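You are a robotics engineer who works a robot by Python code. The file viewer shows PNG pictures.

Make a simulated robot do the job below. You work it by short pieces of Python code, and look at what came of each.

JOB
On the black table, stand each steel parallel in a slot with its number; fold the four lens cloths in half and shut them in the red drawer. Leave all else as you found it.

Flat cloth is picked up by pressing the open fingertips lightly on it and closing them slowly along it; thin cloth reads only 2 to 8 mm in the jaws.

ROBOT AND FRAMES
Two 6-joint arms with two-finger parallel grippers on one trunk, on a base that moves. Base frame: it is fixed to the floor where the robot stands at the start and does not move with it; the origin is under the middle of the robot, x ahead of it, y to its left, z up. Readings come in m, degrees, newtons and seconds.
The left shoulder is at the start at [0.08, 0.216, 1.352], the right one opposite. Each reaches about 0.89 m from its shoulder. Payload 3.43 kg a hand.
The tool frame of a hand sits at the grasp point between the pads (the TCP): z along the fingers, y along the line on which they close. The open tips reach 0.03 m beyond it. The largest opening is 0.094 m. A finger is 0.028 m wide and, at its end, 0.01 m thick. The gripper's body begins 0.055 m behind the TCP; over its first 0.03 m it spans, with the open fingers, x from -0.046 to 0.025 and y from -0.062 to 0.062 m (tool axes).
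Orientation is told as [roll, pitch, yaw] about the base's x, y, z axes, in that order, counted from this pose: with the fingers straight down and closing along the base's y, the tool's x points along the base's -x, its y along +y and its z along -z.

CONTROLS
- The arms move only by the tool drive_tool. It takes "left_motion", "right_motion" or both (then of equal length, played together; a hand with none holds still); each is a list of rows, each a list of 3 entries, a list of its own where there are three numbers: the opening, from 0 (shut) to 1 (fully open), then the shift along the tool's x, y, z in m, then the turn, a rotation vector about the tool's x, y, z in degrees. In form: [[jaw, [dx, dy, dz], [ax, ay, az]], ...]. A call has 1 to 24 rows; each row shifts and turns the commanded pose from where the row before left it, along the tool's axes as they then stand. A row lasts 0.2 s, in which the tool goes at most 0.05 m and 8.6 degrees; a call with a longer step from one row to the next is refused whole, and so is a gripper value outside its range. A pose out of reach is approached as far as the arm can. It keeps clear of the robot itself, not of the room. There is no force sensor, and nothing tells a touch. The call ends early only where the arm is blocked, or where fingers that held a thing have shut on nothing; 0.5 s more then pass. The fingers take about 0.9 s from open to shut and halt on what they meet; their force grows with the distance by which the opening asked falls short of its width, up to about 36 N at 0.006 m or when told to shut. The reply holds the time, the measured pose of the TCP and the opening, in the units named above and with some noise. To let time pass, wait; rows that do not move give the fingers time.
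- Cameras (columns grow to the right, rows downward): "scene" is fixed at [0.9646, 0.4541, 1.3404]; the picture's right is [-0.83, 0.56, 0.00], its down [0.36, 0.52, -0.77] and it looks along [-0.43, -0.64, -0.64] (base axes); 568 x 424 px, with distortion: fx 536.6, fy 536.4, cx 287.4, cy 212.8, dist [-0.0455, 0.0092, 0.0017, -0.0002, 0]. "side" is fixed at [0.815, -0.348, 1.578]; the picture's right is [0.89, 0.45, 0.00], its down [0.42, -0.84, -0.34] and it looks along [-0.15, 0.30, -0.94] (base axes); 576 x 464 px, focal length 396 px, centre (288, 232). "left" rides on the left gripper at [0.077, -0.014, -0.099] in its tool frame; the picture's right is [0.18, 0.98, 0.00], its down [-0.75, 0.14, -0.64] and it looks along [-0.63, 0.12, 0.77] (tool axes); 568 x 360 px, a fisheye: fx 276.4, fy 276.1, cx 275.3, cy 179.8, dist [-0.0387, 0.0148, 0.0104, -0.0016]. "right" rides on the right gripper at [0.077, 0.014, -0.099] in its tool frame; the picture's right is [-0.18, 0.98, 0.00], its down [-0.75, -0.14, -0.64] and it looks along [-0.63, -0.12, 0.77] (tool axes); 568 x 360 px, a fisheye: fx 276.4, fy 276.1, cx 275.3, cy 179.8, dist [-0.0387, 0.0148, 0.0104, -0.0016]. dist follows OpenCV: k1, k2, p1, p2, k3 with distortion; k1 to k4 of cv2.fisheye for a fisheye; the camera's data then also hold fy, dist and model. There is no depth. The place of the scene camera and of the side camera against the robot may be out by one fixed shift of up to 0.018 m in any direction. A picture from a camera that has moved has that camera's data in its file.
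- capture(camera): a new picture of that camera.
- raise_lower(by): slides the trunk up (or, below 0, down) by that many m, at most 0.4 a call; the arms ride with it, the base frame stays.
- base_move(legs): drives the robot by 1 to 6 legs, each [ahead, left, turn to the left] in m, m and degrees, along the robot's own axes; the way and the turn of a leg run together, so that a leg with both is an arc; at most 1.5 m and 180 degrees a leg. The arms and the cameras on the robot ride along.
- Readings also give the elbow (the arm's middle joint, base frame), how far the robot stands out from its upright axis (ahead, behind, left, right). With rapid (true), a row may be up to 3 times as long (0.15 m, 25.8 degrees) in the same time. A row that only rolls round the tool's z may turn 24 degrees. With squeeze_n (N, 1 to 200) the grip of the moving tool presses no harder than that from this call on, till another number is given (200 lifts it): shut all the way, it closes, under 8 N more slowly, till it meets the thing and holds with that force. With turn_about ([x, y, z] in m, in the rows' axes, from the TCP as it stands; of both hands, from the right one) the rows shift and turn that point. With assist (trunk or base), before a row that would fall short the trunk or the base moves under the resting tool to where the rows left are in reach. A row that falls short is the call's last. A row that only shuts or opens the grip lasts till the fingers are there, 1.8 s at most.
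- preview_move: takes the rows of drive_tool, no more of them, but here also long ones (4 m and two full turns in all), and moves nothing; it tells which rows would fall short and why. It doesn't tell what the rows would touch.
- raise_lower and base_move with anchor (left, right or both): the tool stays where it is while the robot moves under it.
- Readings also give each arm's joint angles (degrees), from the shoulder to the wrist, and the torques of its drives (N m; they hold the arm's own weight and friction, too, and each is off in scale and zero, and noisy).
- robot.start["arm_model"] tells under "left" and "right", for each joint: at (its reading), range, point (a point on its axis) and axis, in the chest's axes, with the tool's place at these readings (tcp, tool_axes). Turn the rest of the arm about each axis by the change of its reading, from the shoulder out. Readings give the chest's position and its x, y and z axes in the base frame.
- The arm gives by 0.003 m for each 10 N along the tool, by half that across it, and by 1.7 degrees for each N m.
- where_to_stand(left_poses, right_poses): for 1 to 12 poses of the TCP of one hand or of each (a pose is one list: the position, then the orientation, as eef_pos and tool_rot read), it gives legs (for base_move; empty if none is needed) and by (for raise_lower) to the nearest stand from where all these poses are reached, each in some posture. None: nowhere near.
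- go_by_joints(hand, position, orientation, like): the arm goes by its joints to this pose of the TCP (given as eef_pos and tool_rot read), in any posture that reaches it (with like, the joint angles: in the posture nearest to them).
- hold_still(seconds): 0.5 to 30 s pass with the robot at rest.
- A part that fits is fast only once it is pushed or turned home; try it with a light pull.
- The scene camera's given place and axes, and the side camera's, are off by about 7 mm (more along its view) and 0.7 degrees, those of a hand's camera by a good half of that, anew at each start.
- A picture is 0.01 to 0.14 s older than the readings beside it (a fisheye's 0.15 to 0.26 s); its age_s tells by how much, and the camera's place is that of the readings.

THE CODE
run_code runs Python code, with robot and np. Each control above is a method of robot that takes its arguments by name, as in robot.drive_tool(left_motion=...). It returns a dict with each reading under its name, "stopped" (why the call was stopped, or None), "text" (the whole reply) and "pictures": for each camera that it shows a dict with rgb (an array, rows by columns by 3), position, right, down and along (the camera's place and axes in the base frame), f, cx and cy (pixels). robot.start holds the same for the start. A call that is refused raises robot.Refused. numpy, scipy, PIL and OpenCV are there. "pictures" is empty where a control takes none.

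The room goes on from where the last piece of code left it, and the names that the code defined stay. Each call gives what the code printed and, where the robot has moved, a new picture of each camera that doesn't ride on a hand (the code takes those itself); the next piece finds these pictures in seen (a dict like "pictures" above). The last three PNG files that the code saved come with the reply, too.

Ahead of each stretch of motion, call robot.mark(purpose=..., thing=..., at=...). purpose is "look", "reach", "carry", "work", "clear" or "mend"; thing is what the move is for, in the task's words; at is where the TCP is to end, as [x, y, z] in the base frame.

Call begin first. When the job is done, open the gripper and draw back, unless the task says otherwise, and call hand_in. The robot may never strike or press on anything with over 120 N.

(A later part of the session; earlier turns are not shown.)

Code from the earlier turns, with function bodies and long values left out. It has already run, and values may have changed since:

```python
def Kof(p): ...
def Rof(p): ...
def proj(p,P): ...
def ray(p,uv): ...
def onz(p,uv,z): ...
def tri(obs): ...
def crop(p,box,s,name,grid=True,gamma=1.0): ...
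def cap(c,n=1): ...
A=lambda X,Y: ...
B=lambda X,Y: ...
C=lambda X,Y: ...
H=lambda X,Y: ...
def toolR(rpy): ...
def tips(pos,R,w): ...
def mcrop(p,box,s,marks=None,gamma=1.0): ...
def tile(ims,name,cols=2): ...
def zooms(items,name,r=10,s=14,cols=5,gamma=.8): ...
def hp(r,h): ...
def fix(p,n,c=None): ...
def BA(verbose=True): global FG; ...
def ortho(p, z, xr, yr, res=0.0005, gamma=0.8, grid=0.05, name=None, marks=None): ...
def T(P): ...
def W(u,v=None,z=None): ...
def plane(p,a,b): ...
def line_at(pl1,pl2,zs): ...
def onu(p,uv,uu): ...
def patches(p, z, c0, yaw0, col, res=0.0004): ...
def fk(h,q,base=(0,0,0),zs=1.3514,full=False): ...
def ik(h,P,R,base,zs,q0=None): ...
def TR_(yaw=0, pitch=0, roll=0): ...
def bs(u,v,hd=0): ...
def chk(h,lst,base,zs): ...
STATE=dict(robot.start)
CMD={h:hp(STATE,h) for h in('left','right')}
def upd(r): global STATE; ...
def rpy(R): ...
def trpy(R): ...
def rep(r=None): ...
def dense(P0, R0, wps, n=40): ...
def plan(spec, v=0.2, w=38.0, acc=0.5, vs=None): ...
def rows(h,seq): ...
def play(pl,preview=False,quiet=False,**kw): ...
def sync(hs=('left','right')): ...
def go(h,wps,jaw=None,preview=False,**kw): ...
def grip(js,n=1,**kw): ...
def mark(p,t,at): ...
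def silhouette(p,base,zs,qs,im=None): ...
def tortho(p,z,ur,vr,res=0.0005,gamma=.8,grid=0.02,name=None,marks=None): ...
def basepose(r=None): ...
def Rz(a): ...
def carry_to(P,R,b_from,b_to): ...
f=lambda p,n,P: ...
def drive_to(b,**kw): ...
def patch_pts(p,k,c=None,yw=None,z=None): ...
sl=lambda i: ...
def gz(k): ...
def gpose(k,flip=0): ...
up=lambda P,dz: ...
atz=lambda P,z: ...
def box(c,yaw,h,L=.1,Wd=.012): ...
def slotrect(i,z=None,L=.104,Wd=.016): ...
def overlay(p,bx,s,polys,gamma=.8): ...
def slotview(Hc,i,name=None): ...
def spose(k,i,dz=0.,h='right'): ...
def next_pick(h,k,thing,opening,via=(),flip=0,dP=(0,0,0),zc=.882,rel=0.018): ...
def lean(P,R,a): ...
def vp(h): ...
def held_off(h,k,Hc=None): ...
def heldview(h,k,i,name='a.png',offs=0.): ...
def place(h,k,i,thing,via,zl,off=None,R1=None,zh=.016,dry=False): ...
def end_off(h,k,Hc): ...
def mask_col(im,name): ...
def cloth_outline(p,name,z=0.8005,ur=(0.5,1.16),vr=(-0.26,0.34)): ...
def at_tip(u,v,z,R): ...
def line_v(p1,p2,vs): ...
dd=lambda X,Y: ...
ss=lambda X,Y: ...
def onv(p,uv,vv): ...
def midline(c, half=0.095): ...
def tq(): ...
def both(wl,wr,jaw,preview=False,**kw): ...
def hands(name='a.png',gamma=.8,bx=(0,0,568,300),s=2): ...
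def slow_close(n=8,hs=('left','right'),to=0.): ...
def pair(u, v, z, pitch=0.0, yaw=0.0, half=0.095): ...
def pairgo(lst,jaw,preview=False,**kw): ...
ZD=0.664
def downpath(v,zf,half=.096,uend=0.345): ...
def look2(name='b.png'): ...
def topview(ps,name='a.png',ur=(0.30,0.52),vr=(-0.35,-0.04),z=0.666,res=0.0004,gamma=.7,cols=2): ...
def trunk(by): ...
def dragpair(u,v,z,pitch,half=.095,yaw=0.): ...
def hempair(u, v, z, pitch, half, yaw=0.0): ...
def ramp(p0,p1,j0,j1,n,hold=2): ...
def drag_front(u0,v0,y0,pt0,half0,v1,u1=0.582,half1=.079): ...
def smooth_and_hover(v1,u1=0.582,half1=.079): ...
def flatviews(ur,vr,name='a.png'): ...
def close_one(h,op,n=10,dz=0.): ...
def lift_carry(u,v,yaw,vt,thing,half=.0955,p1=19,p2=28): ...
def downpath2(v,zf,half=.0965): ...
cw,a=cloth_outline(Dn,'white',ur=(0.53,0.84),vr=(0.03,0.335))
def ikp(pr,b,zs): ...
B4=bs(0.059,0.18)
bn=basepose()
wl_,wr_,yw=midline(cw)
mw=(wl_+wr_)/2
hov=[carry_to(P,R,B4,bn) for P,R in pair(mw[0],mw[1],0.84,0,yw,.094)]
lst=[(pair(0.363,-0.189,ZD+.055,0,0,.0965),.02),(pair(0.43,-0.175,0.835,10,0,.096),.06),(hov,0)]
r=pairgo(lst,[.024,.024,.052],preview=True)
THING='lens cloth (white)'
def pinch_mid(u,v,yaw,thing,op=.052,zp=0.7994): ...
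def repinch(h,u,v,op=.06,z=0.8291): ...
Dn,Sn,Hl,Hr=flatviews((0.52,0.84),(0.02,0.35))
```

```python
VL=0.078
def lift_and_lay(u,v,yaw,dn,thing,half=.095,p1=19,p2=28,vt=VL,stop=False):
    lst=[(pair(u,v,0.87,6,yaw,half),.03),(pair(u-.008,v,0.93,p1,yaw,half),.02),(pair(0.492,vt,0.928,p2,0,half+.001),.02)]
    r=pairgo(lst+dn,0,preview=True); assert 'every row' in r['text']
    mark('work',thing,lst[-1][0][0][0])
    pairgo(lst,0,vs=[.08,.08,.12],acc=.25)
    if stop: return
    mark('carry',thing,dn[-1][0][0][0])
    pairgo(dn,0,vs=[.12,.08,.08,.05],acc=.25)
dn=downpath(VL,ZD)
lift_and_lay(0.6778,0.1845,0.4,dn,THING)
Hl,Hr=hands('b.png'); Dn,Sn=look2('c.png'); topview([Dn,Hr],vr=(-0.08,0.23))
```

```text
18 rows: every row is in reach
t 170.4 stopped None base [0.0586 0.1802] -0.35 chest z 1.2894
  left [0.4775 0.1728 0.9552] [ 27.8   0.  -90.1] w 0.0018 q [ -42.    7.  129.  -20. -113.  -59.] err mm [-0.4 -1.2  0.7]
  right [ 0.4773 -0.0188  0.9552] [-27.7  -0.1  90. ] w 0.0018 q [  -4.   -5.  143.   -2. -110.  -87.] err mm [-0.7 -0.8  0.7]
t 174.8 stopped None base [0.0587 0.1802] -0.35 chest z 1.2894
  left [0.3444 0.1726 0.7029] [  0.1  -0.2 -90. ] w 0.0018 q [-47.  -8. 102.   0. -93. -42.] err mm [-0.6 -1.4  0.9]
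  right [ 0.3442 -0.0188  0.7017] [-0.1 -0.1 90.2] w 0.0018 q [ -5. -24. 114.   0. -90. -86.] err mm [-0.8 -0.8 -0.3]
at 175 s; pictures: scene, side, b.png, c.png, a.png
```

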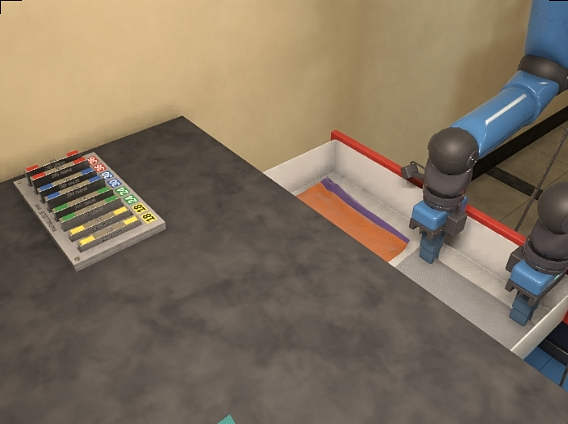

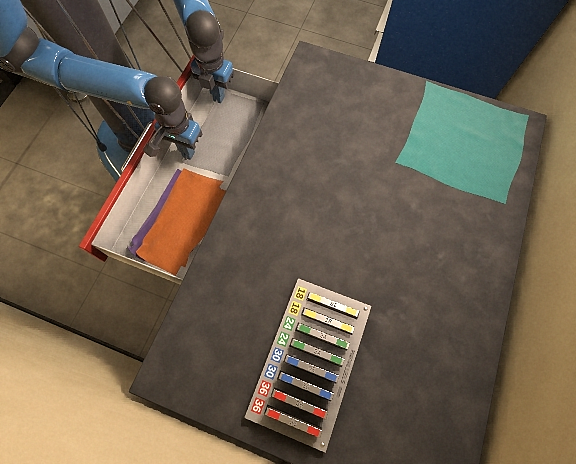

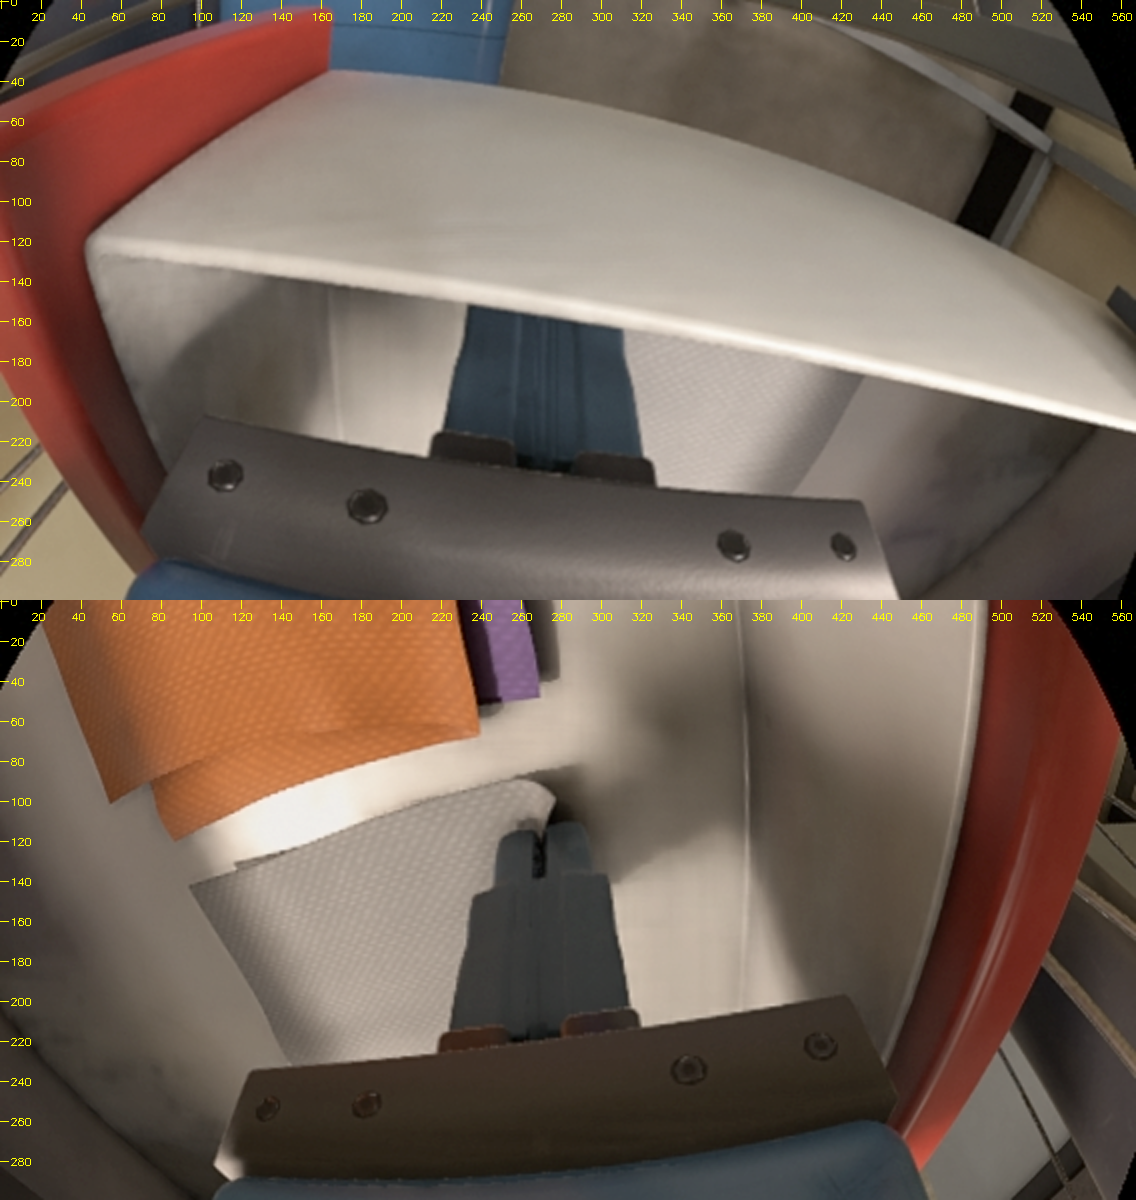

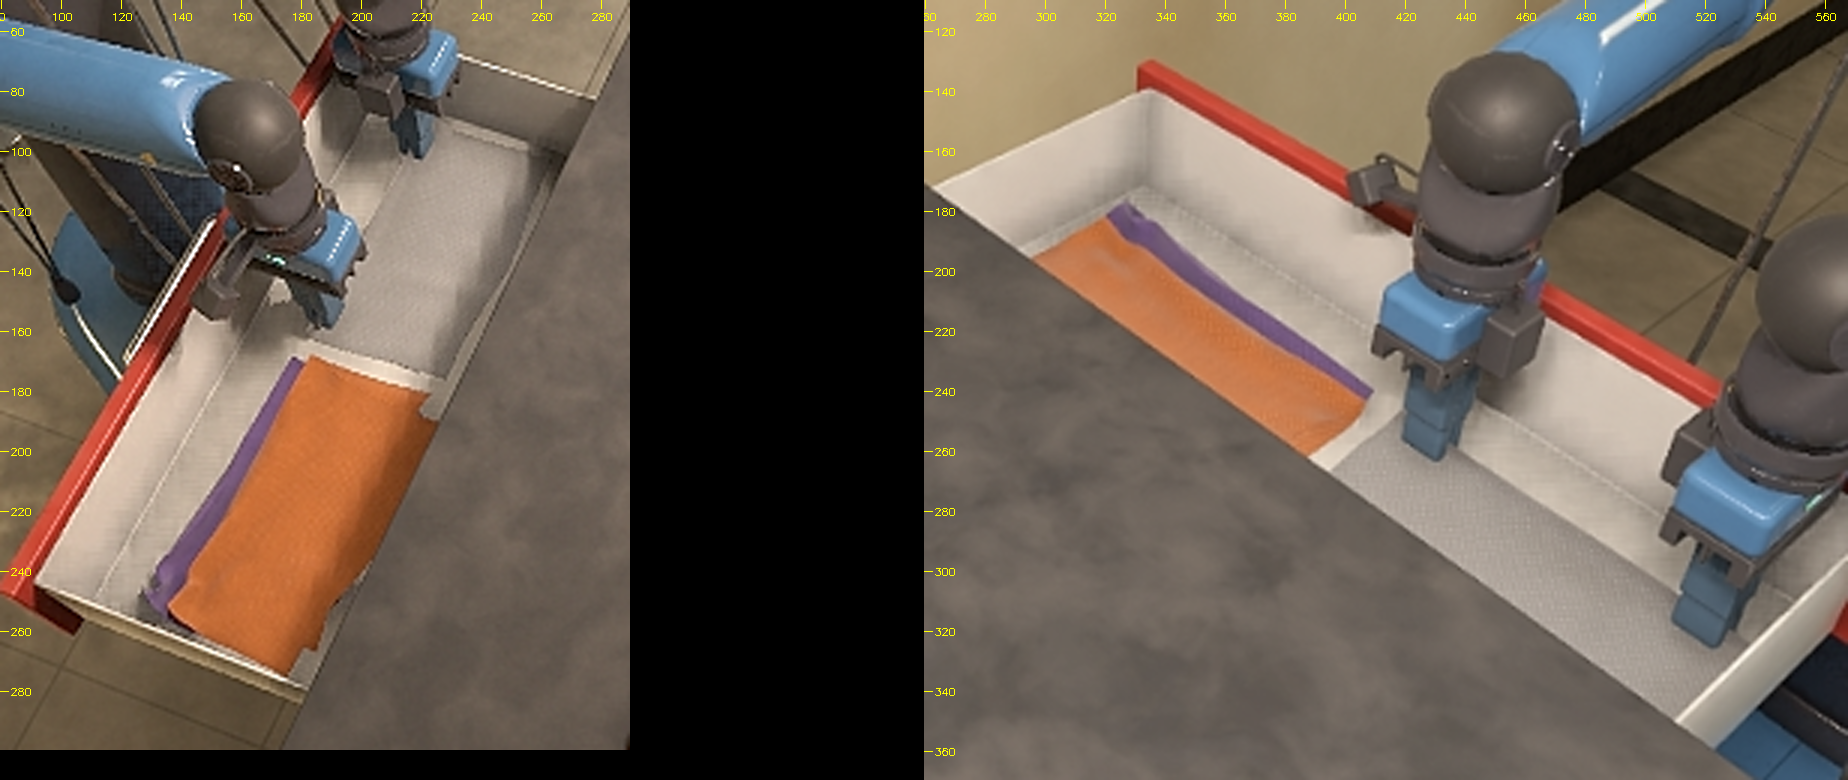

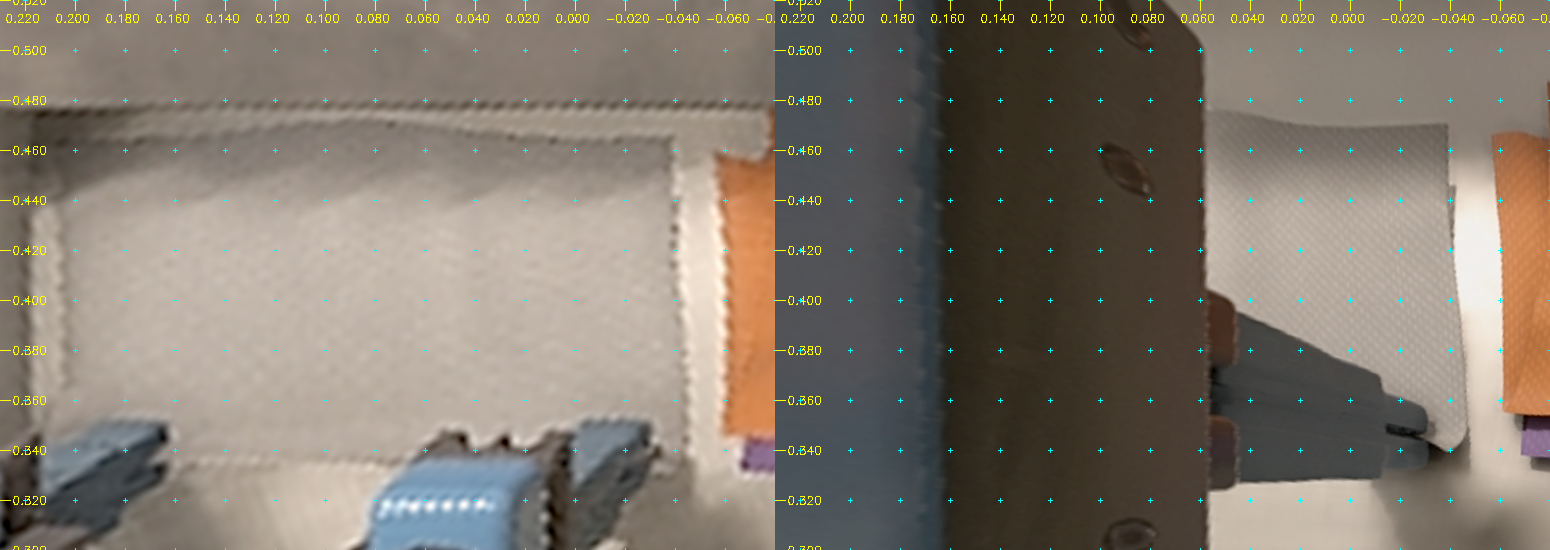

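```python
VT,YT,PT=0.193,-2.5,43
midp=[]
for s in(1,-1):
    R=TR_(-55*s,20); midp.append((W(0.47,0.105+s*.092,0.86)-R[:,2]*.03,R))
lst=[(pair(0.347,VL,ZD+.055,0,0,.096),.02),([(W(0.40,VL+s*.096,0.80)-TR_(-85*s,6)[:,2]*.03,TR_(-85*s,6)) for s in(1,-1)],.04),(midp,.05),(hempair(0.868,VT,0.825,PT,.085,YT),.015),(hempair(0.873,VT,0.7997,PT,.085,YT),0)]
jw=[.024,.024,.024,.056,.056]
r=pairgo(lst,jw,vs=[.08,None,None,None,.03],w=42,preview=True); assert 'every row' in r['text']
mark('clear',THING,lst[0][0][0][0]); grip({'left':.024,'right':.024},quiet=True)
THING='lens cloth (teal)'
mark('reach',THING,lst[-1][0][0][0])
pairgo(lst,jw,vs=[.08,None,None,None,.03],w=42); print(tq())
Hl,Hr=hands('b.png'); Dn,Sn=look2('c.png')
```

```text
25 rows: every row is in reach
t 181.2 stopped None base [0.0586 0.1802] -0.35 chest z 1.2895
  left [0.8655 0.2775 0.8324] [  0.2 -43.2  -2.5] w 0.0558 q [-11.  46.  35.  -9. -39.  14.] err mm [-0.6 -0.9  1.6]
  right [0.8584 0.1073 0.833 ] [  0.1 -43.2  -2.5] w 0.0558 q [-14.  47.  34. -18. -40.  26.] err mm [-0.3 -1.3  2.2]
{'left': array([19.41,  6.58]), 'right': array([28.01,  7.08])}
at 181 s; pictures: scene, side, b.png, c.png
```

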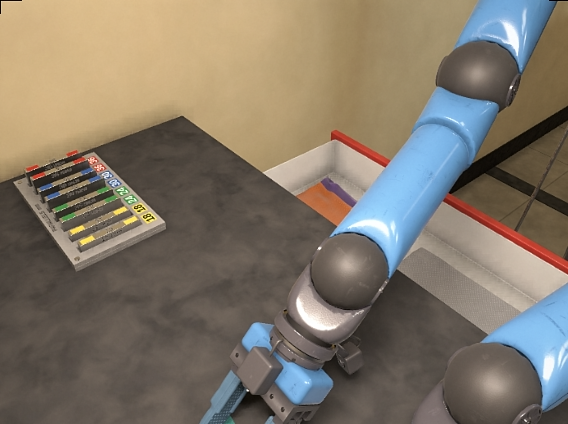

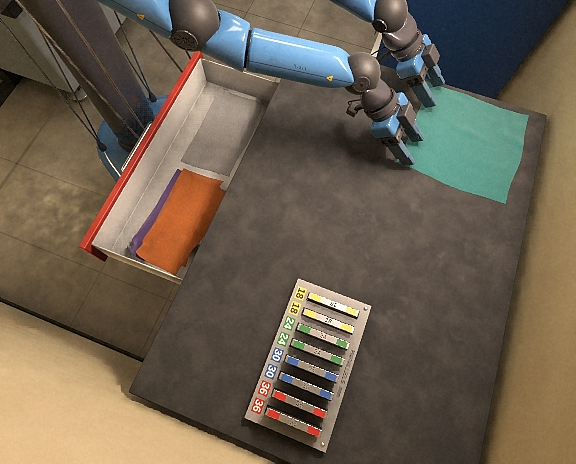

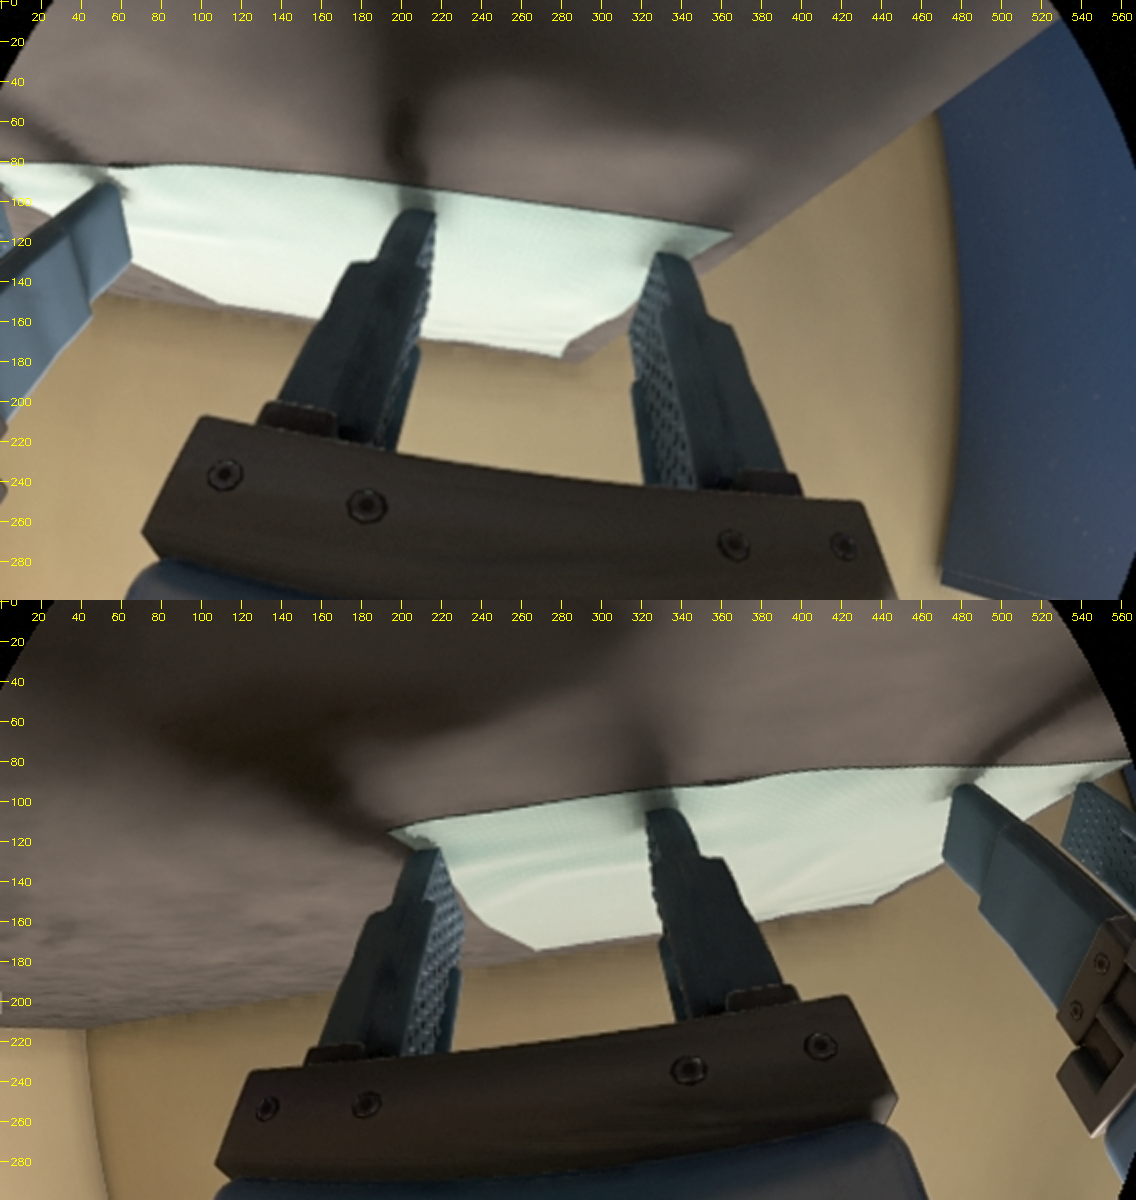

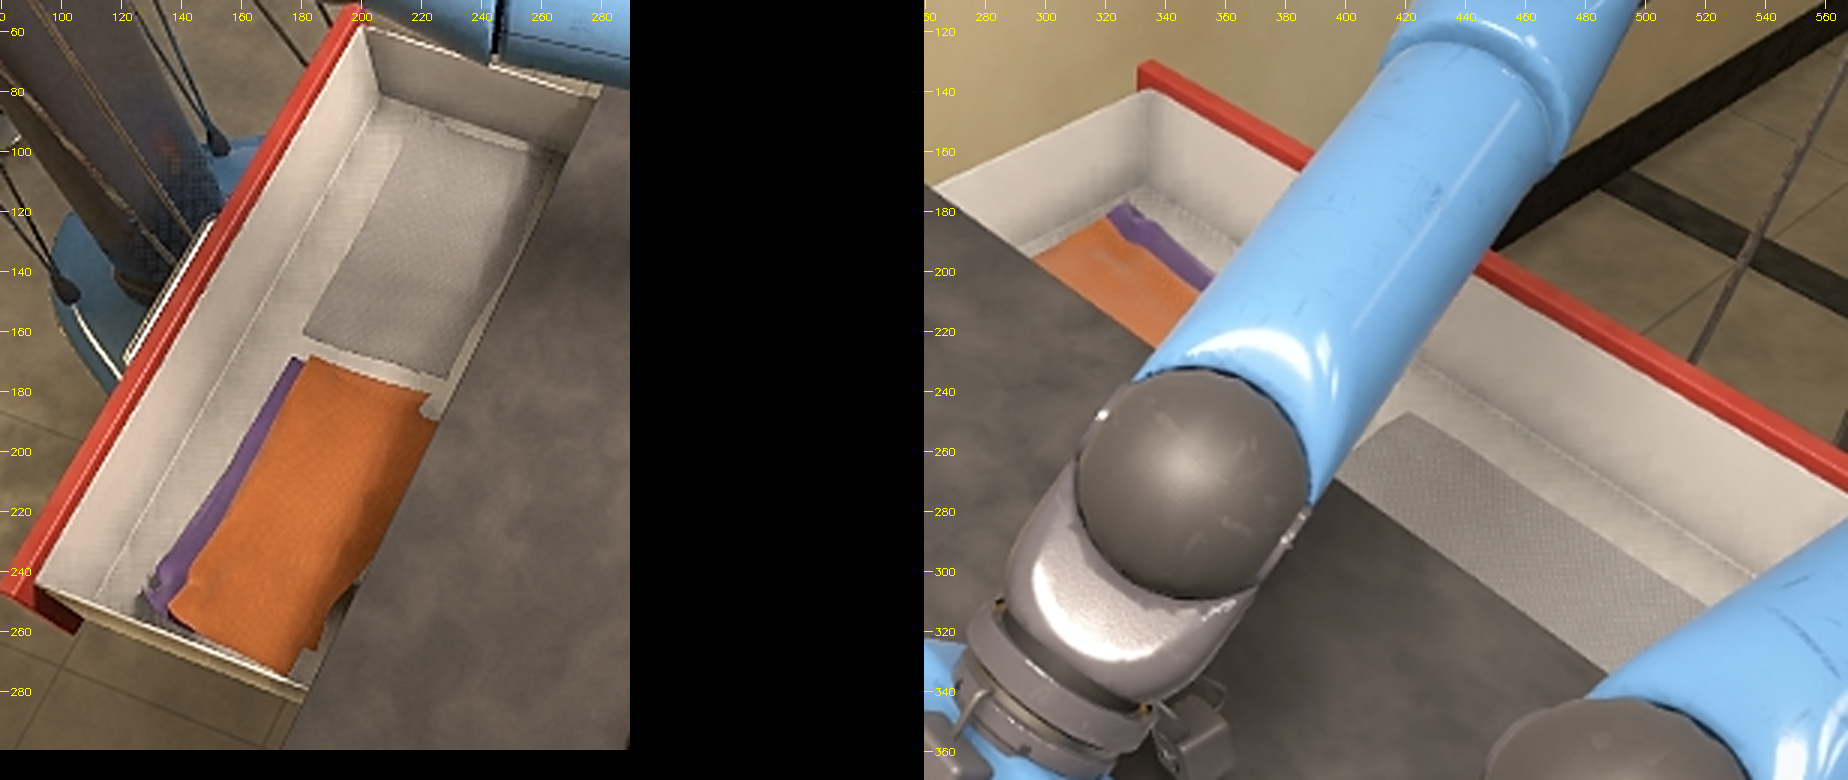

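```python
mark('work',THING,hempair(0.582,0.16,0.80,27,.079)[0][0])
pl=ramp(hempair(0.873,VT,0.7997,PT,.085,YT),hempair(0.873,VT,0.7995,PT,.073,YT),.056,0,12)
r=play(pl,preview=True); assert 'every row' in r['text']
play(pl)
if min(STATE['left_gripper_width'],STATE['right_gripper_width'])>0.001:
    drag_front(0.873,VT,YT,PT,.073,0.165)
Hl,Hr=hands()
```

```text
12 rows: every row is in reach
t 183.9 stopped None base [0.0586 0.1802] -0.35 chest z 1.2894
  left [0.865  0.2665 0.8324] [  0.4 -43.   -2.6] w 0.0022 q [-12.  48.  33. -11. -38.  16.] err mm [-0.6  0.1  1.8]
  right [0.8587 0.1187 0.8329] [  0.1 -43.1  -2.9] w 0.0086 q [-16.  49.  30. -20. -39.  29.] err mm [-0.6 -1.8  2.3]
15 rows: every row is in reach
t 187.4 stopped None base [0.0587 0.1802] -0.35 chest z 1.2895
  left [0.5799 0.2423 0.8352] [ -0.1 -27.2  -0.2] w 0.0022 q [-24.   5. 107. -10. -87.  22.] err mm [-0.5 -1.7  2. ]
  right [0.579  0.0856 0.8349] [  0.5 -27.3  -0.1] w 0.0088 q [-19.   3. 109.  -8. -86.  18.] err mm [-1.4 -0.4  1.7]
at 187 s; pictures: scene, side, a.png
```

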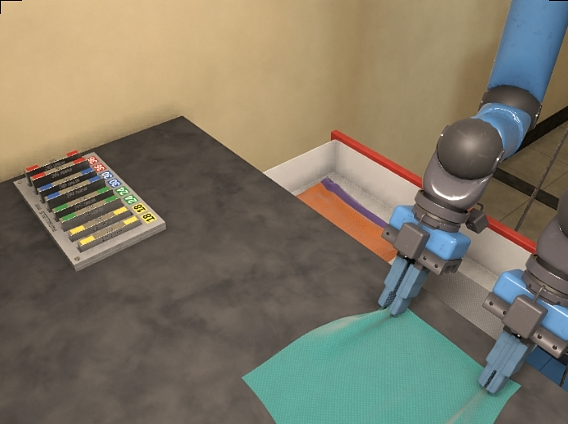

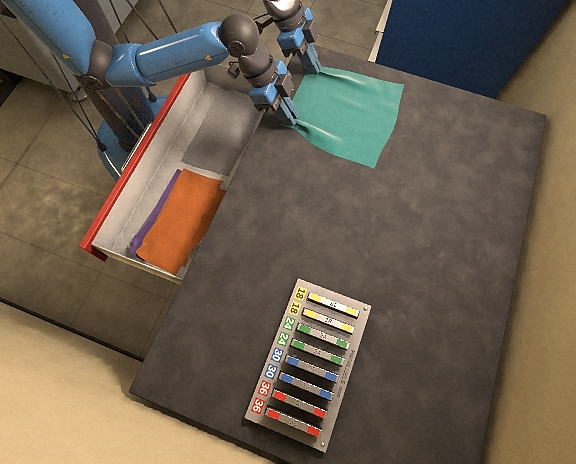

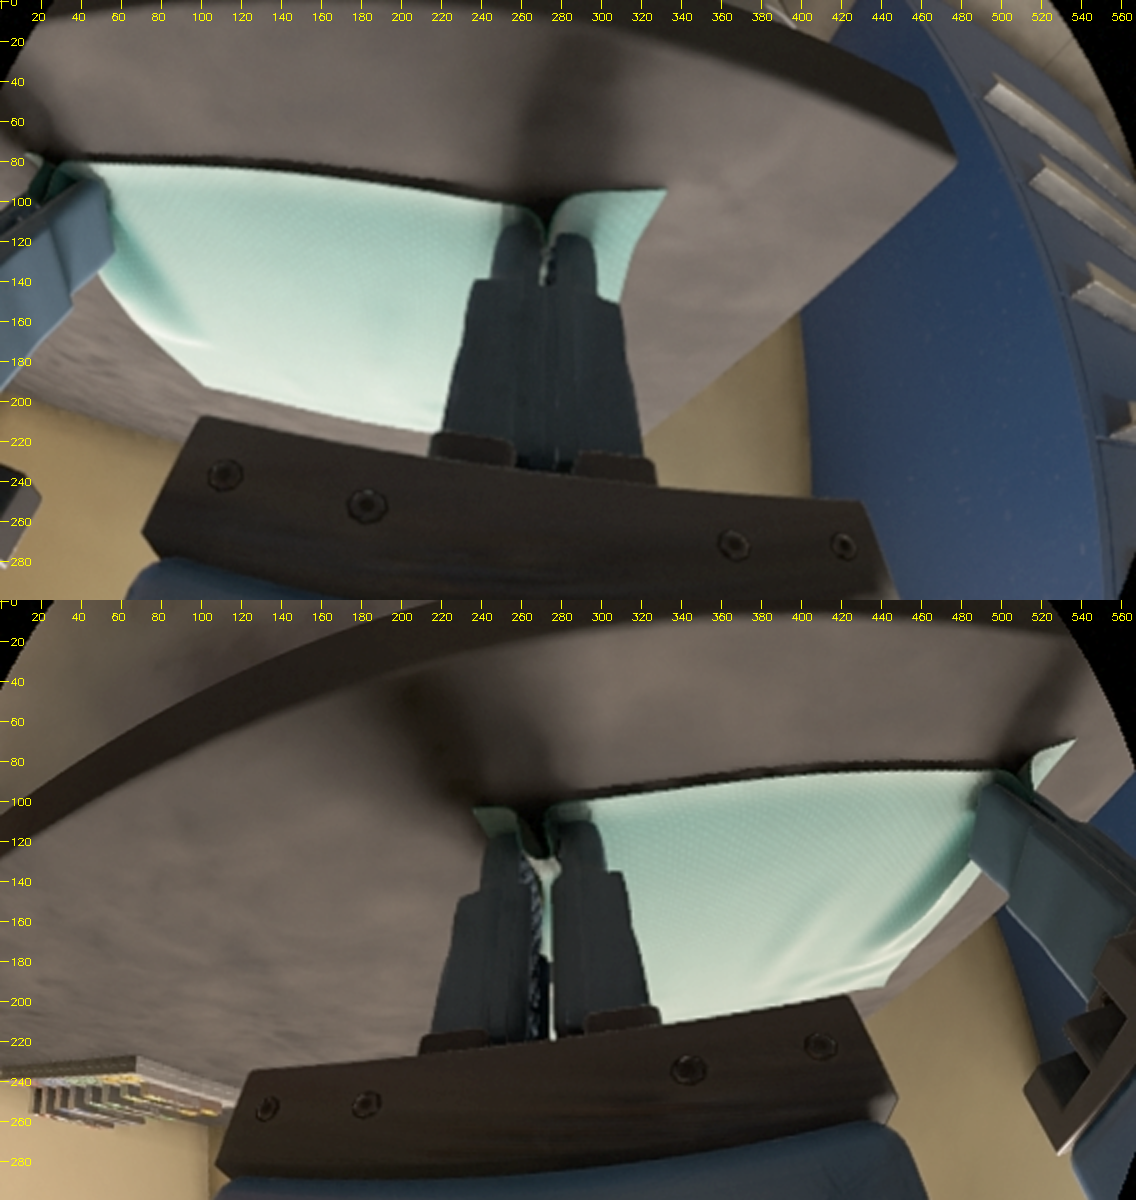

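```python
smooth_and_hover(0.165)
Dn,Sn,Hl,Hr=flatviews((0.52,0.84),(0.0,0.33))
```

```text
14 rows: every row is in reach
t 193.0 stopped None base [0.0586 0.1802] -0.35 chest z 1.2894
  left [0.6898 0.259  0.8659] [ -0.1  -0.1 -90. ] w 0.0502 q [ -14.   38.   67.    0. -105.  -76.] err mm [-0.2 -1.   0.9]
  right [0.6897 0.0683 0.8652] [ 0.1  0.  89.9] w 0.0502 q [ -11.   36.   69.    0. -106.  -79.] err mm [-0.3 -1.7  0.2]
at 193 s; pictures: scene, side, b.png, a.png
```

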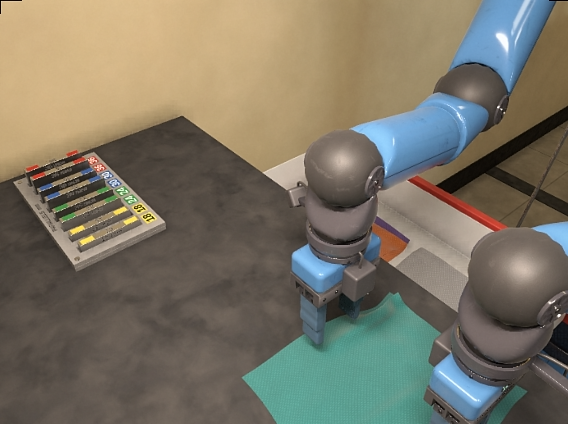

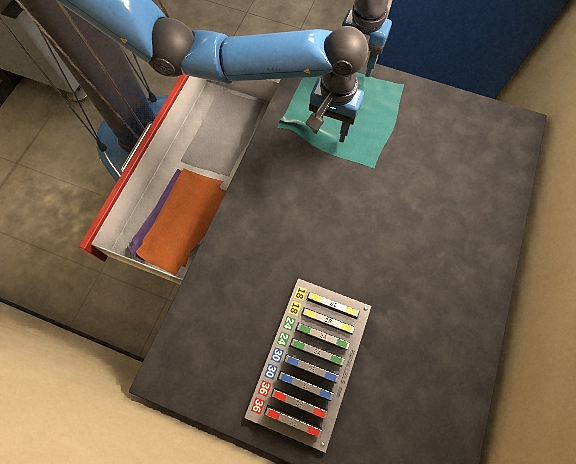

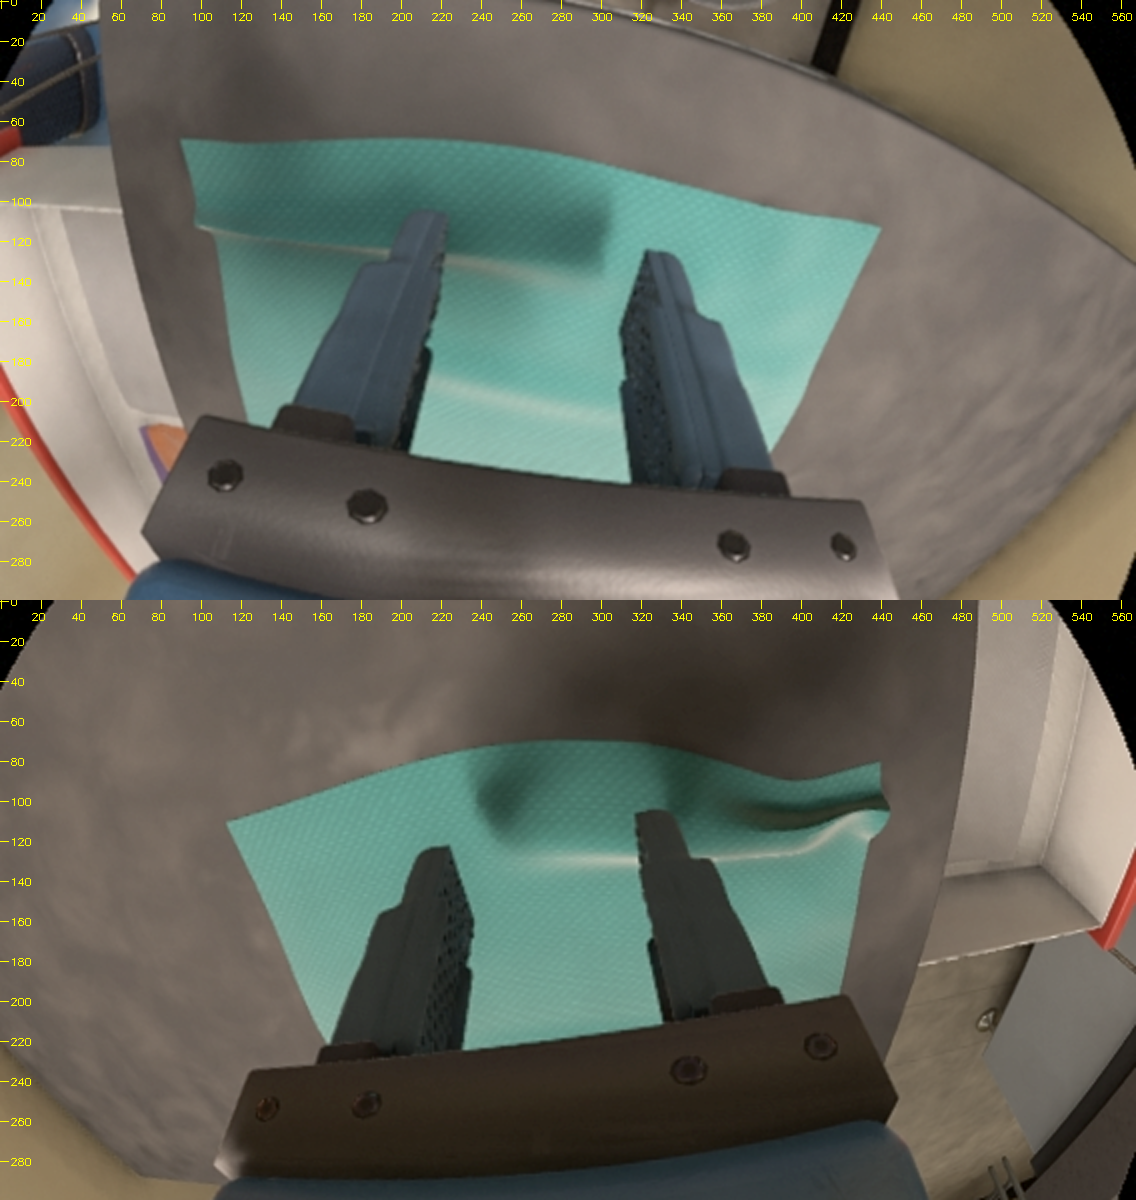

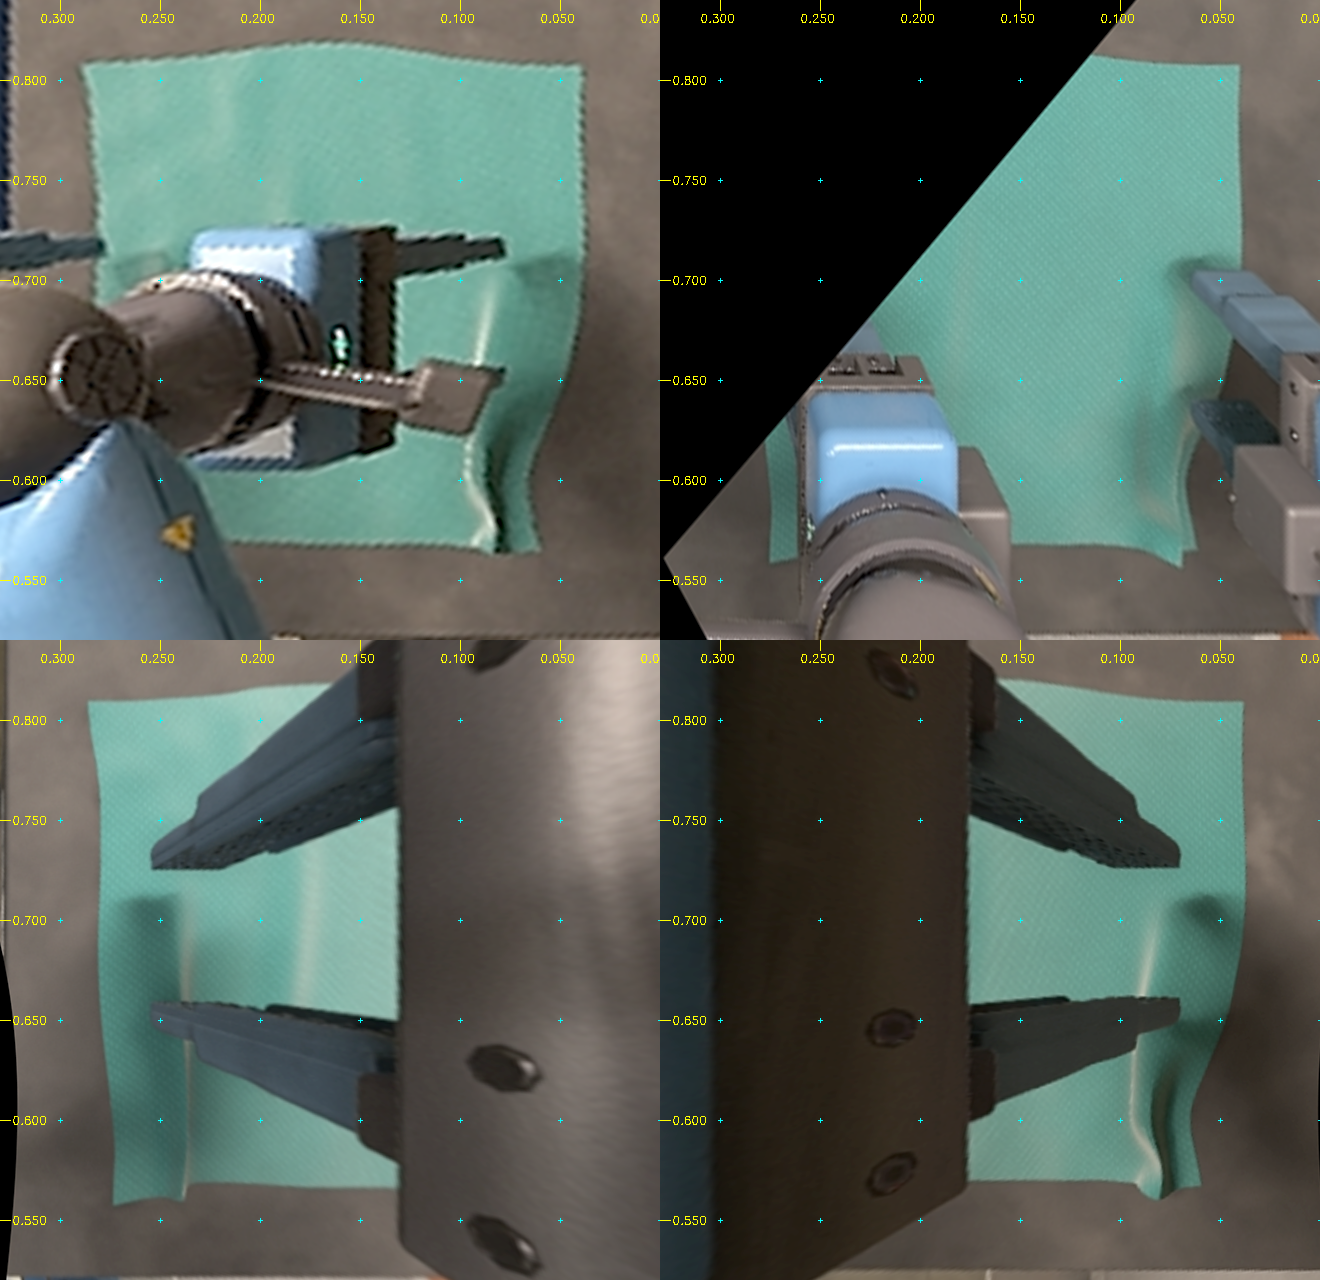

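```python
print(rep())
```

```text
t 193.0 stopped None base [0.0586 0.1802] -0.35 chest z 1.2894
  left [0.6898 0.259  0.8659] [ -0.1  -0.1 -90. ] w 0.0502 q [ -14.   38.   67.    0. -105.  -76.] err mm [-0.2 -1.   0.9]
  right [0.6897 0.0683 0.8652] [ 0.1  0.  89.9] w 0.0502 q [ -11.   36.   69.    0. -106.  -79.] err mm [-0.3 -1.7  0.2]
None
at 193 s; pictures: none, as the robot has not moved
```

```python
Dn,Sn,Hl,Hr=flatviews((0.52,0.84),(0.0,0.33))
look2('c.png')
print(VL,ZD,THING)
```

```text
0.078 0.664 lens cloth (teal)
at 193 s; pictures: b.png, a.png, c.png
```

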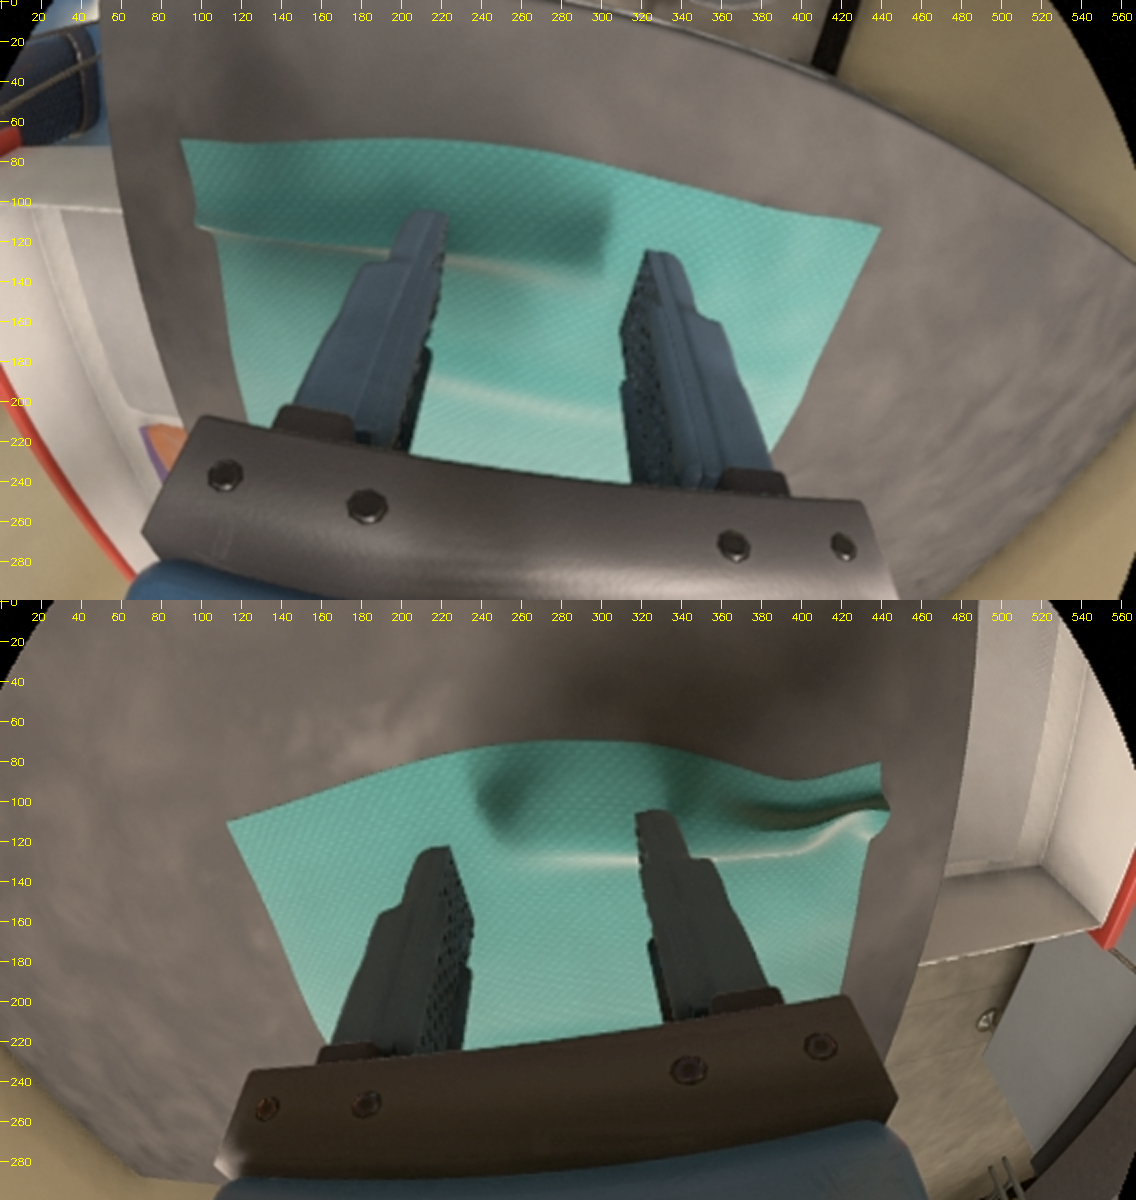

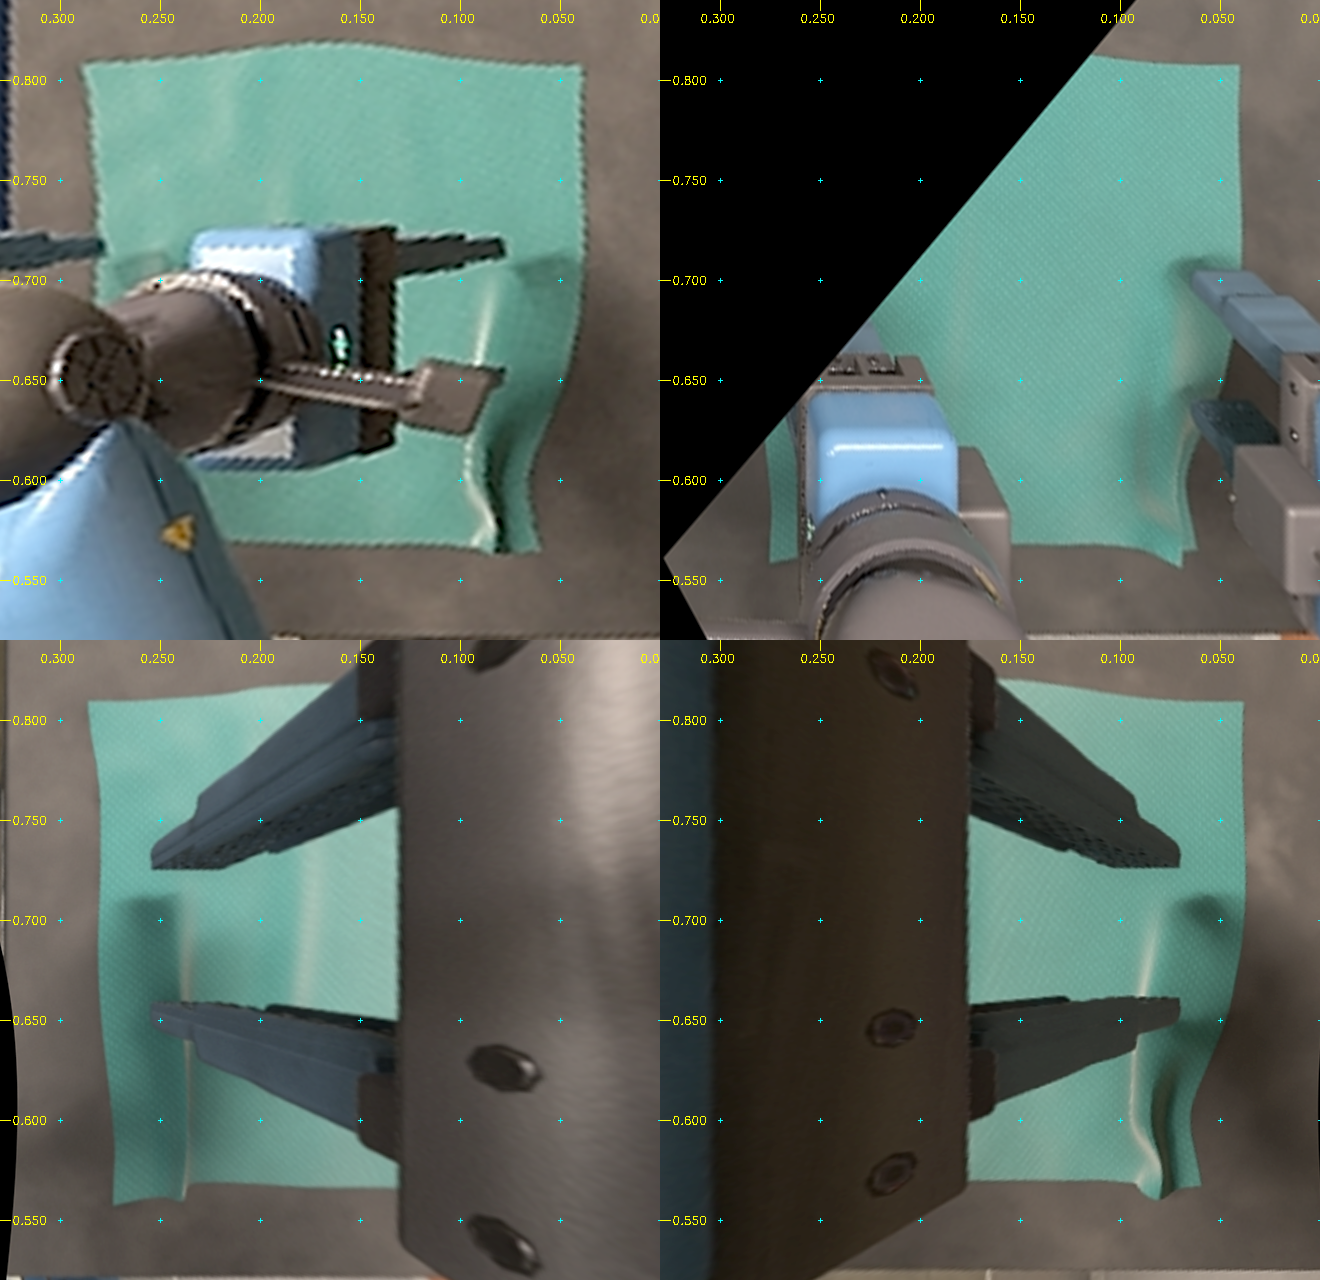

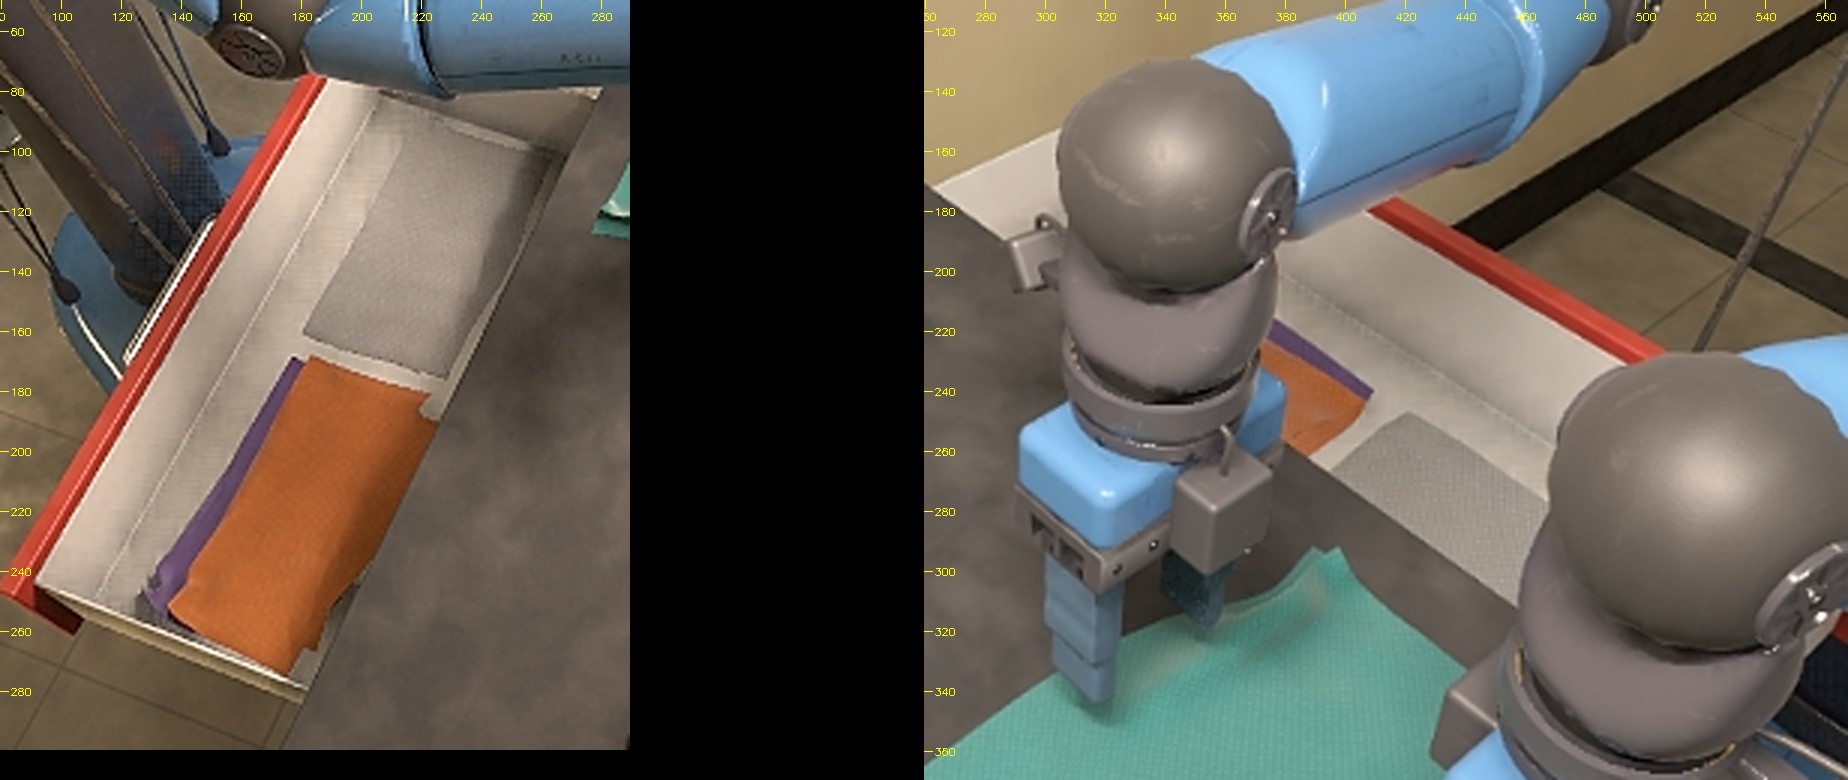

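```python
mark('reach',THING,pair(0.688,0.160,0.7994,0,0,.095)[0][0])
pinch_mid(0.688,0.160,0,THING,op=.06)
print(rep())
Dn,Sn,Hl,Hr=flatviews((0.52,0.84),(0.0,0.33))
```

```text
t 194.5 stopped None base [0.0586 0.1802] -0.35 chest z 1.2895
  left [0.6876 0.2543 0.8312] [  0.   -0.1 -90. ] w 0.0601 q [-14.  37.  62.   0. -99. -76.] err mm [-0.4 -0.7  1.8]
  right [0.6879 0.0633 0.8314] [ 0.   0.  89.7] w 0.0601 q [ -10.   35.   65.    0. -100.  -80.] err mm [-0.1 -1.7  2. ]
{'left': array([16.12,  6.51]), 'right': array([23.24,  5.97])}
t 204.1 stopped None base [0.0587 0.1802] -0.35 chest z 1.2894
  left [0.687  0.2543 0.8311] [ -0.2   0.3 -90. ] w 0.0018 q [-14.  37.  62.  -0. -99. -76.] err mm [-1.  -0.7  1.9]
  right [0.6877 0.0636 0.8317] [-0.4 -0.  89.9] w 0.0084 q [ -10.   35.   66.   -0. -100.  -80.] err mm [-0.3 -1.4  2.5]
t 204.1 stopped None base [0.0587 0.1802] -0.35 chest z 1.2894
  left [0.687  0.2543 0.8311] [ -0.2   0.3 -90. ] w 0.0018 q [-14.  37.  62.  -0. -99. -76.] err mm [-1.  -0.7  1.9]
  right [0.6877 0.0636 0.8317] [-0.4 -0.  89.9] w 0.0084 q [ -10.   35.   66.   -0. -100.  -80.] err mm [-0.3 -1.4  2.5]
None
at 204 s; pictures: scene, side, b.png, a.png
```

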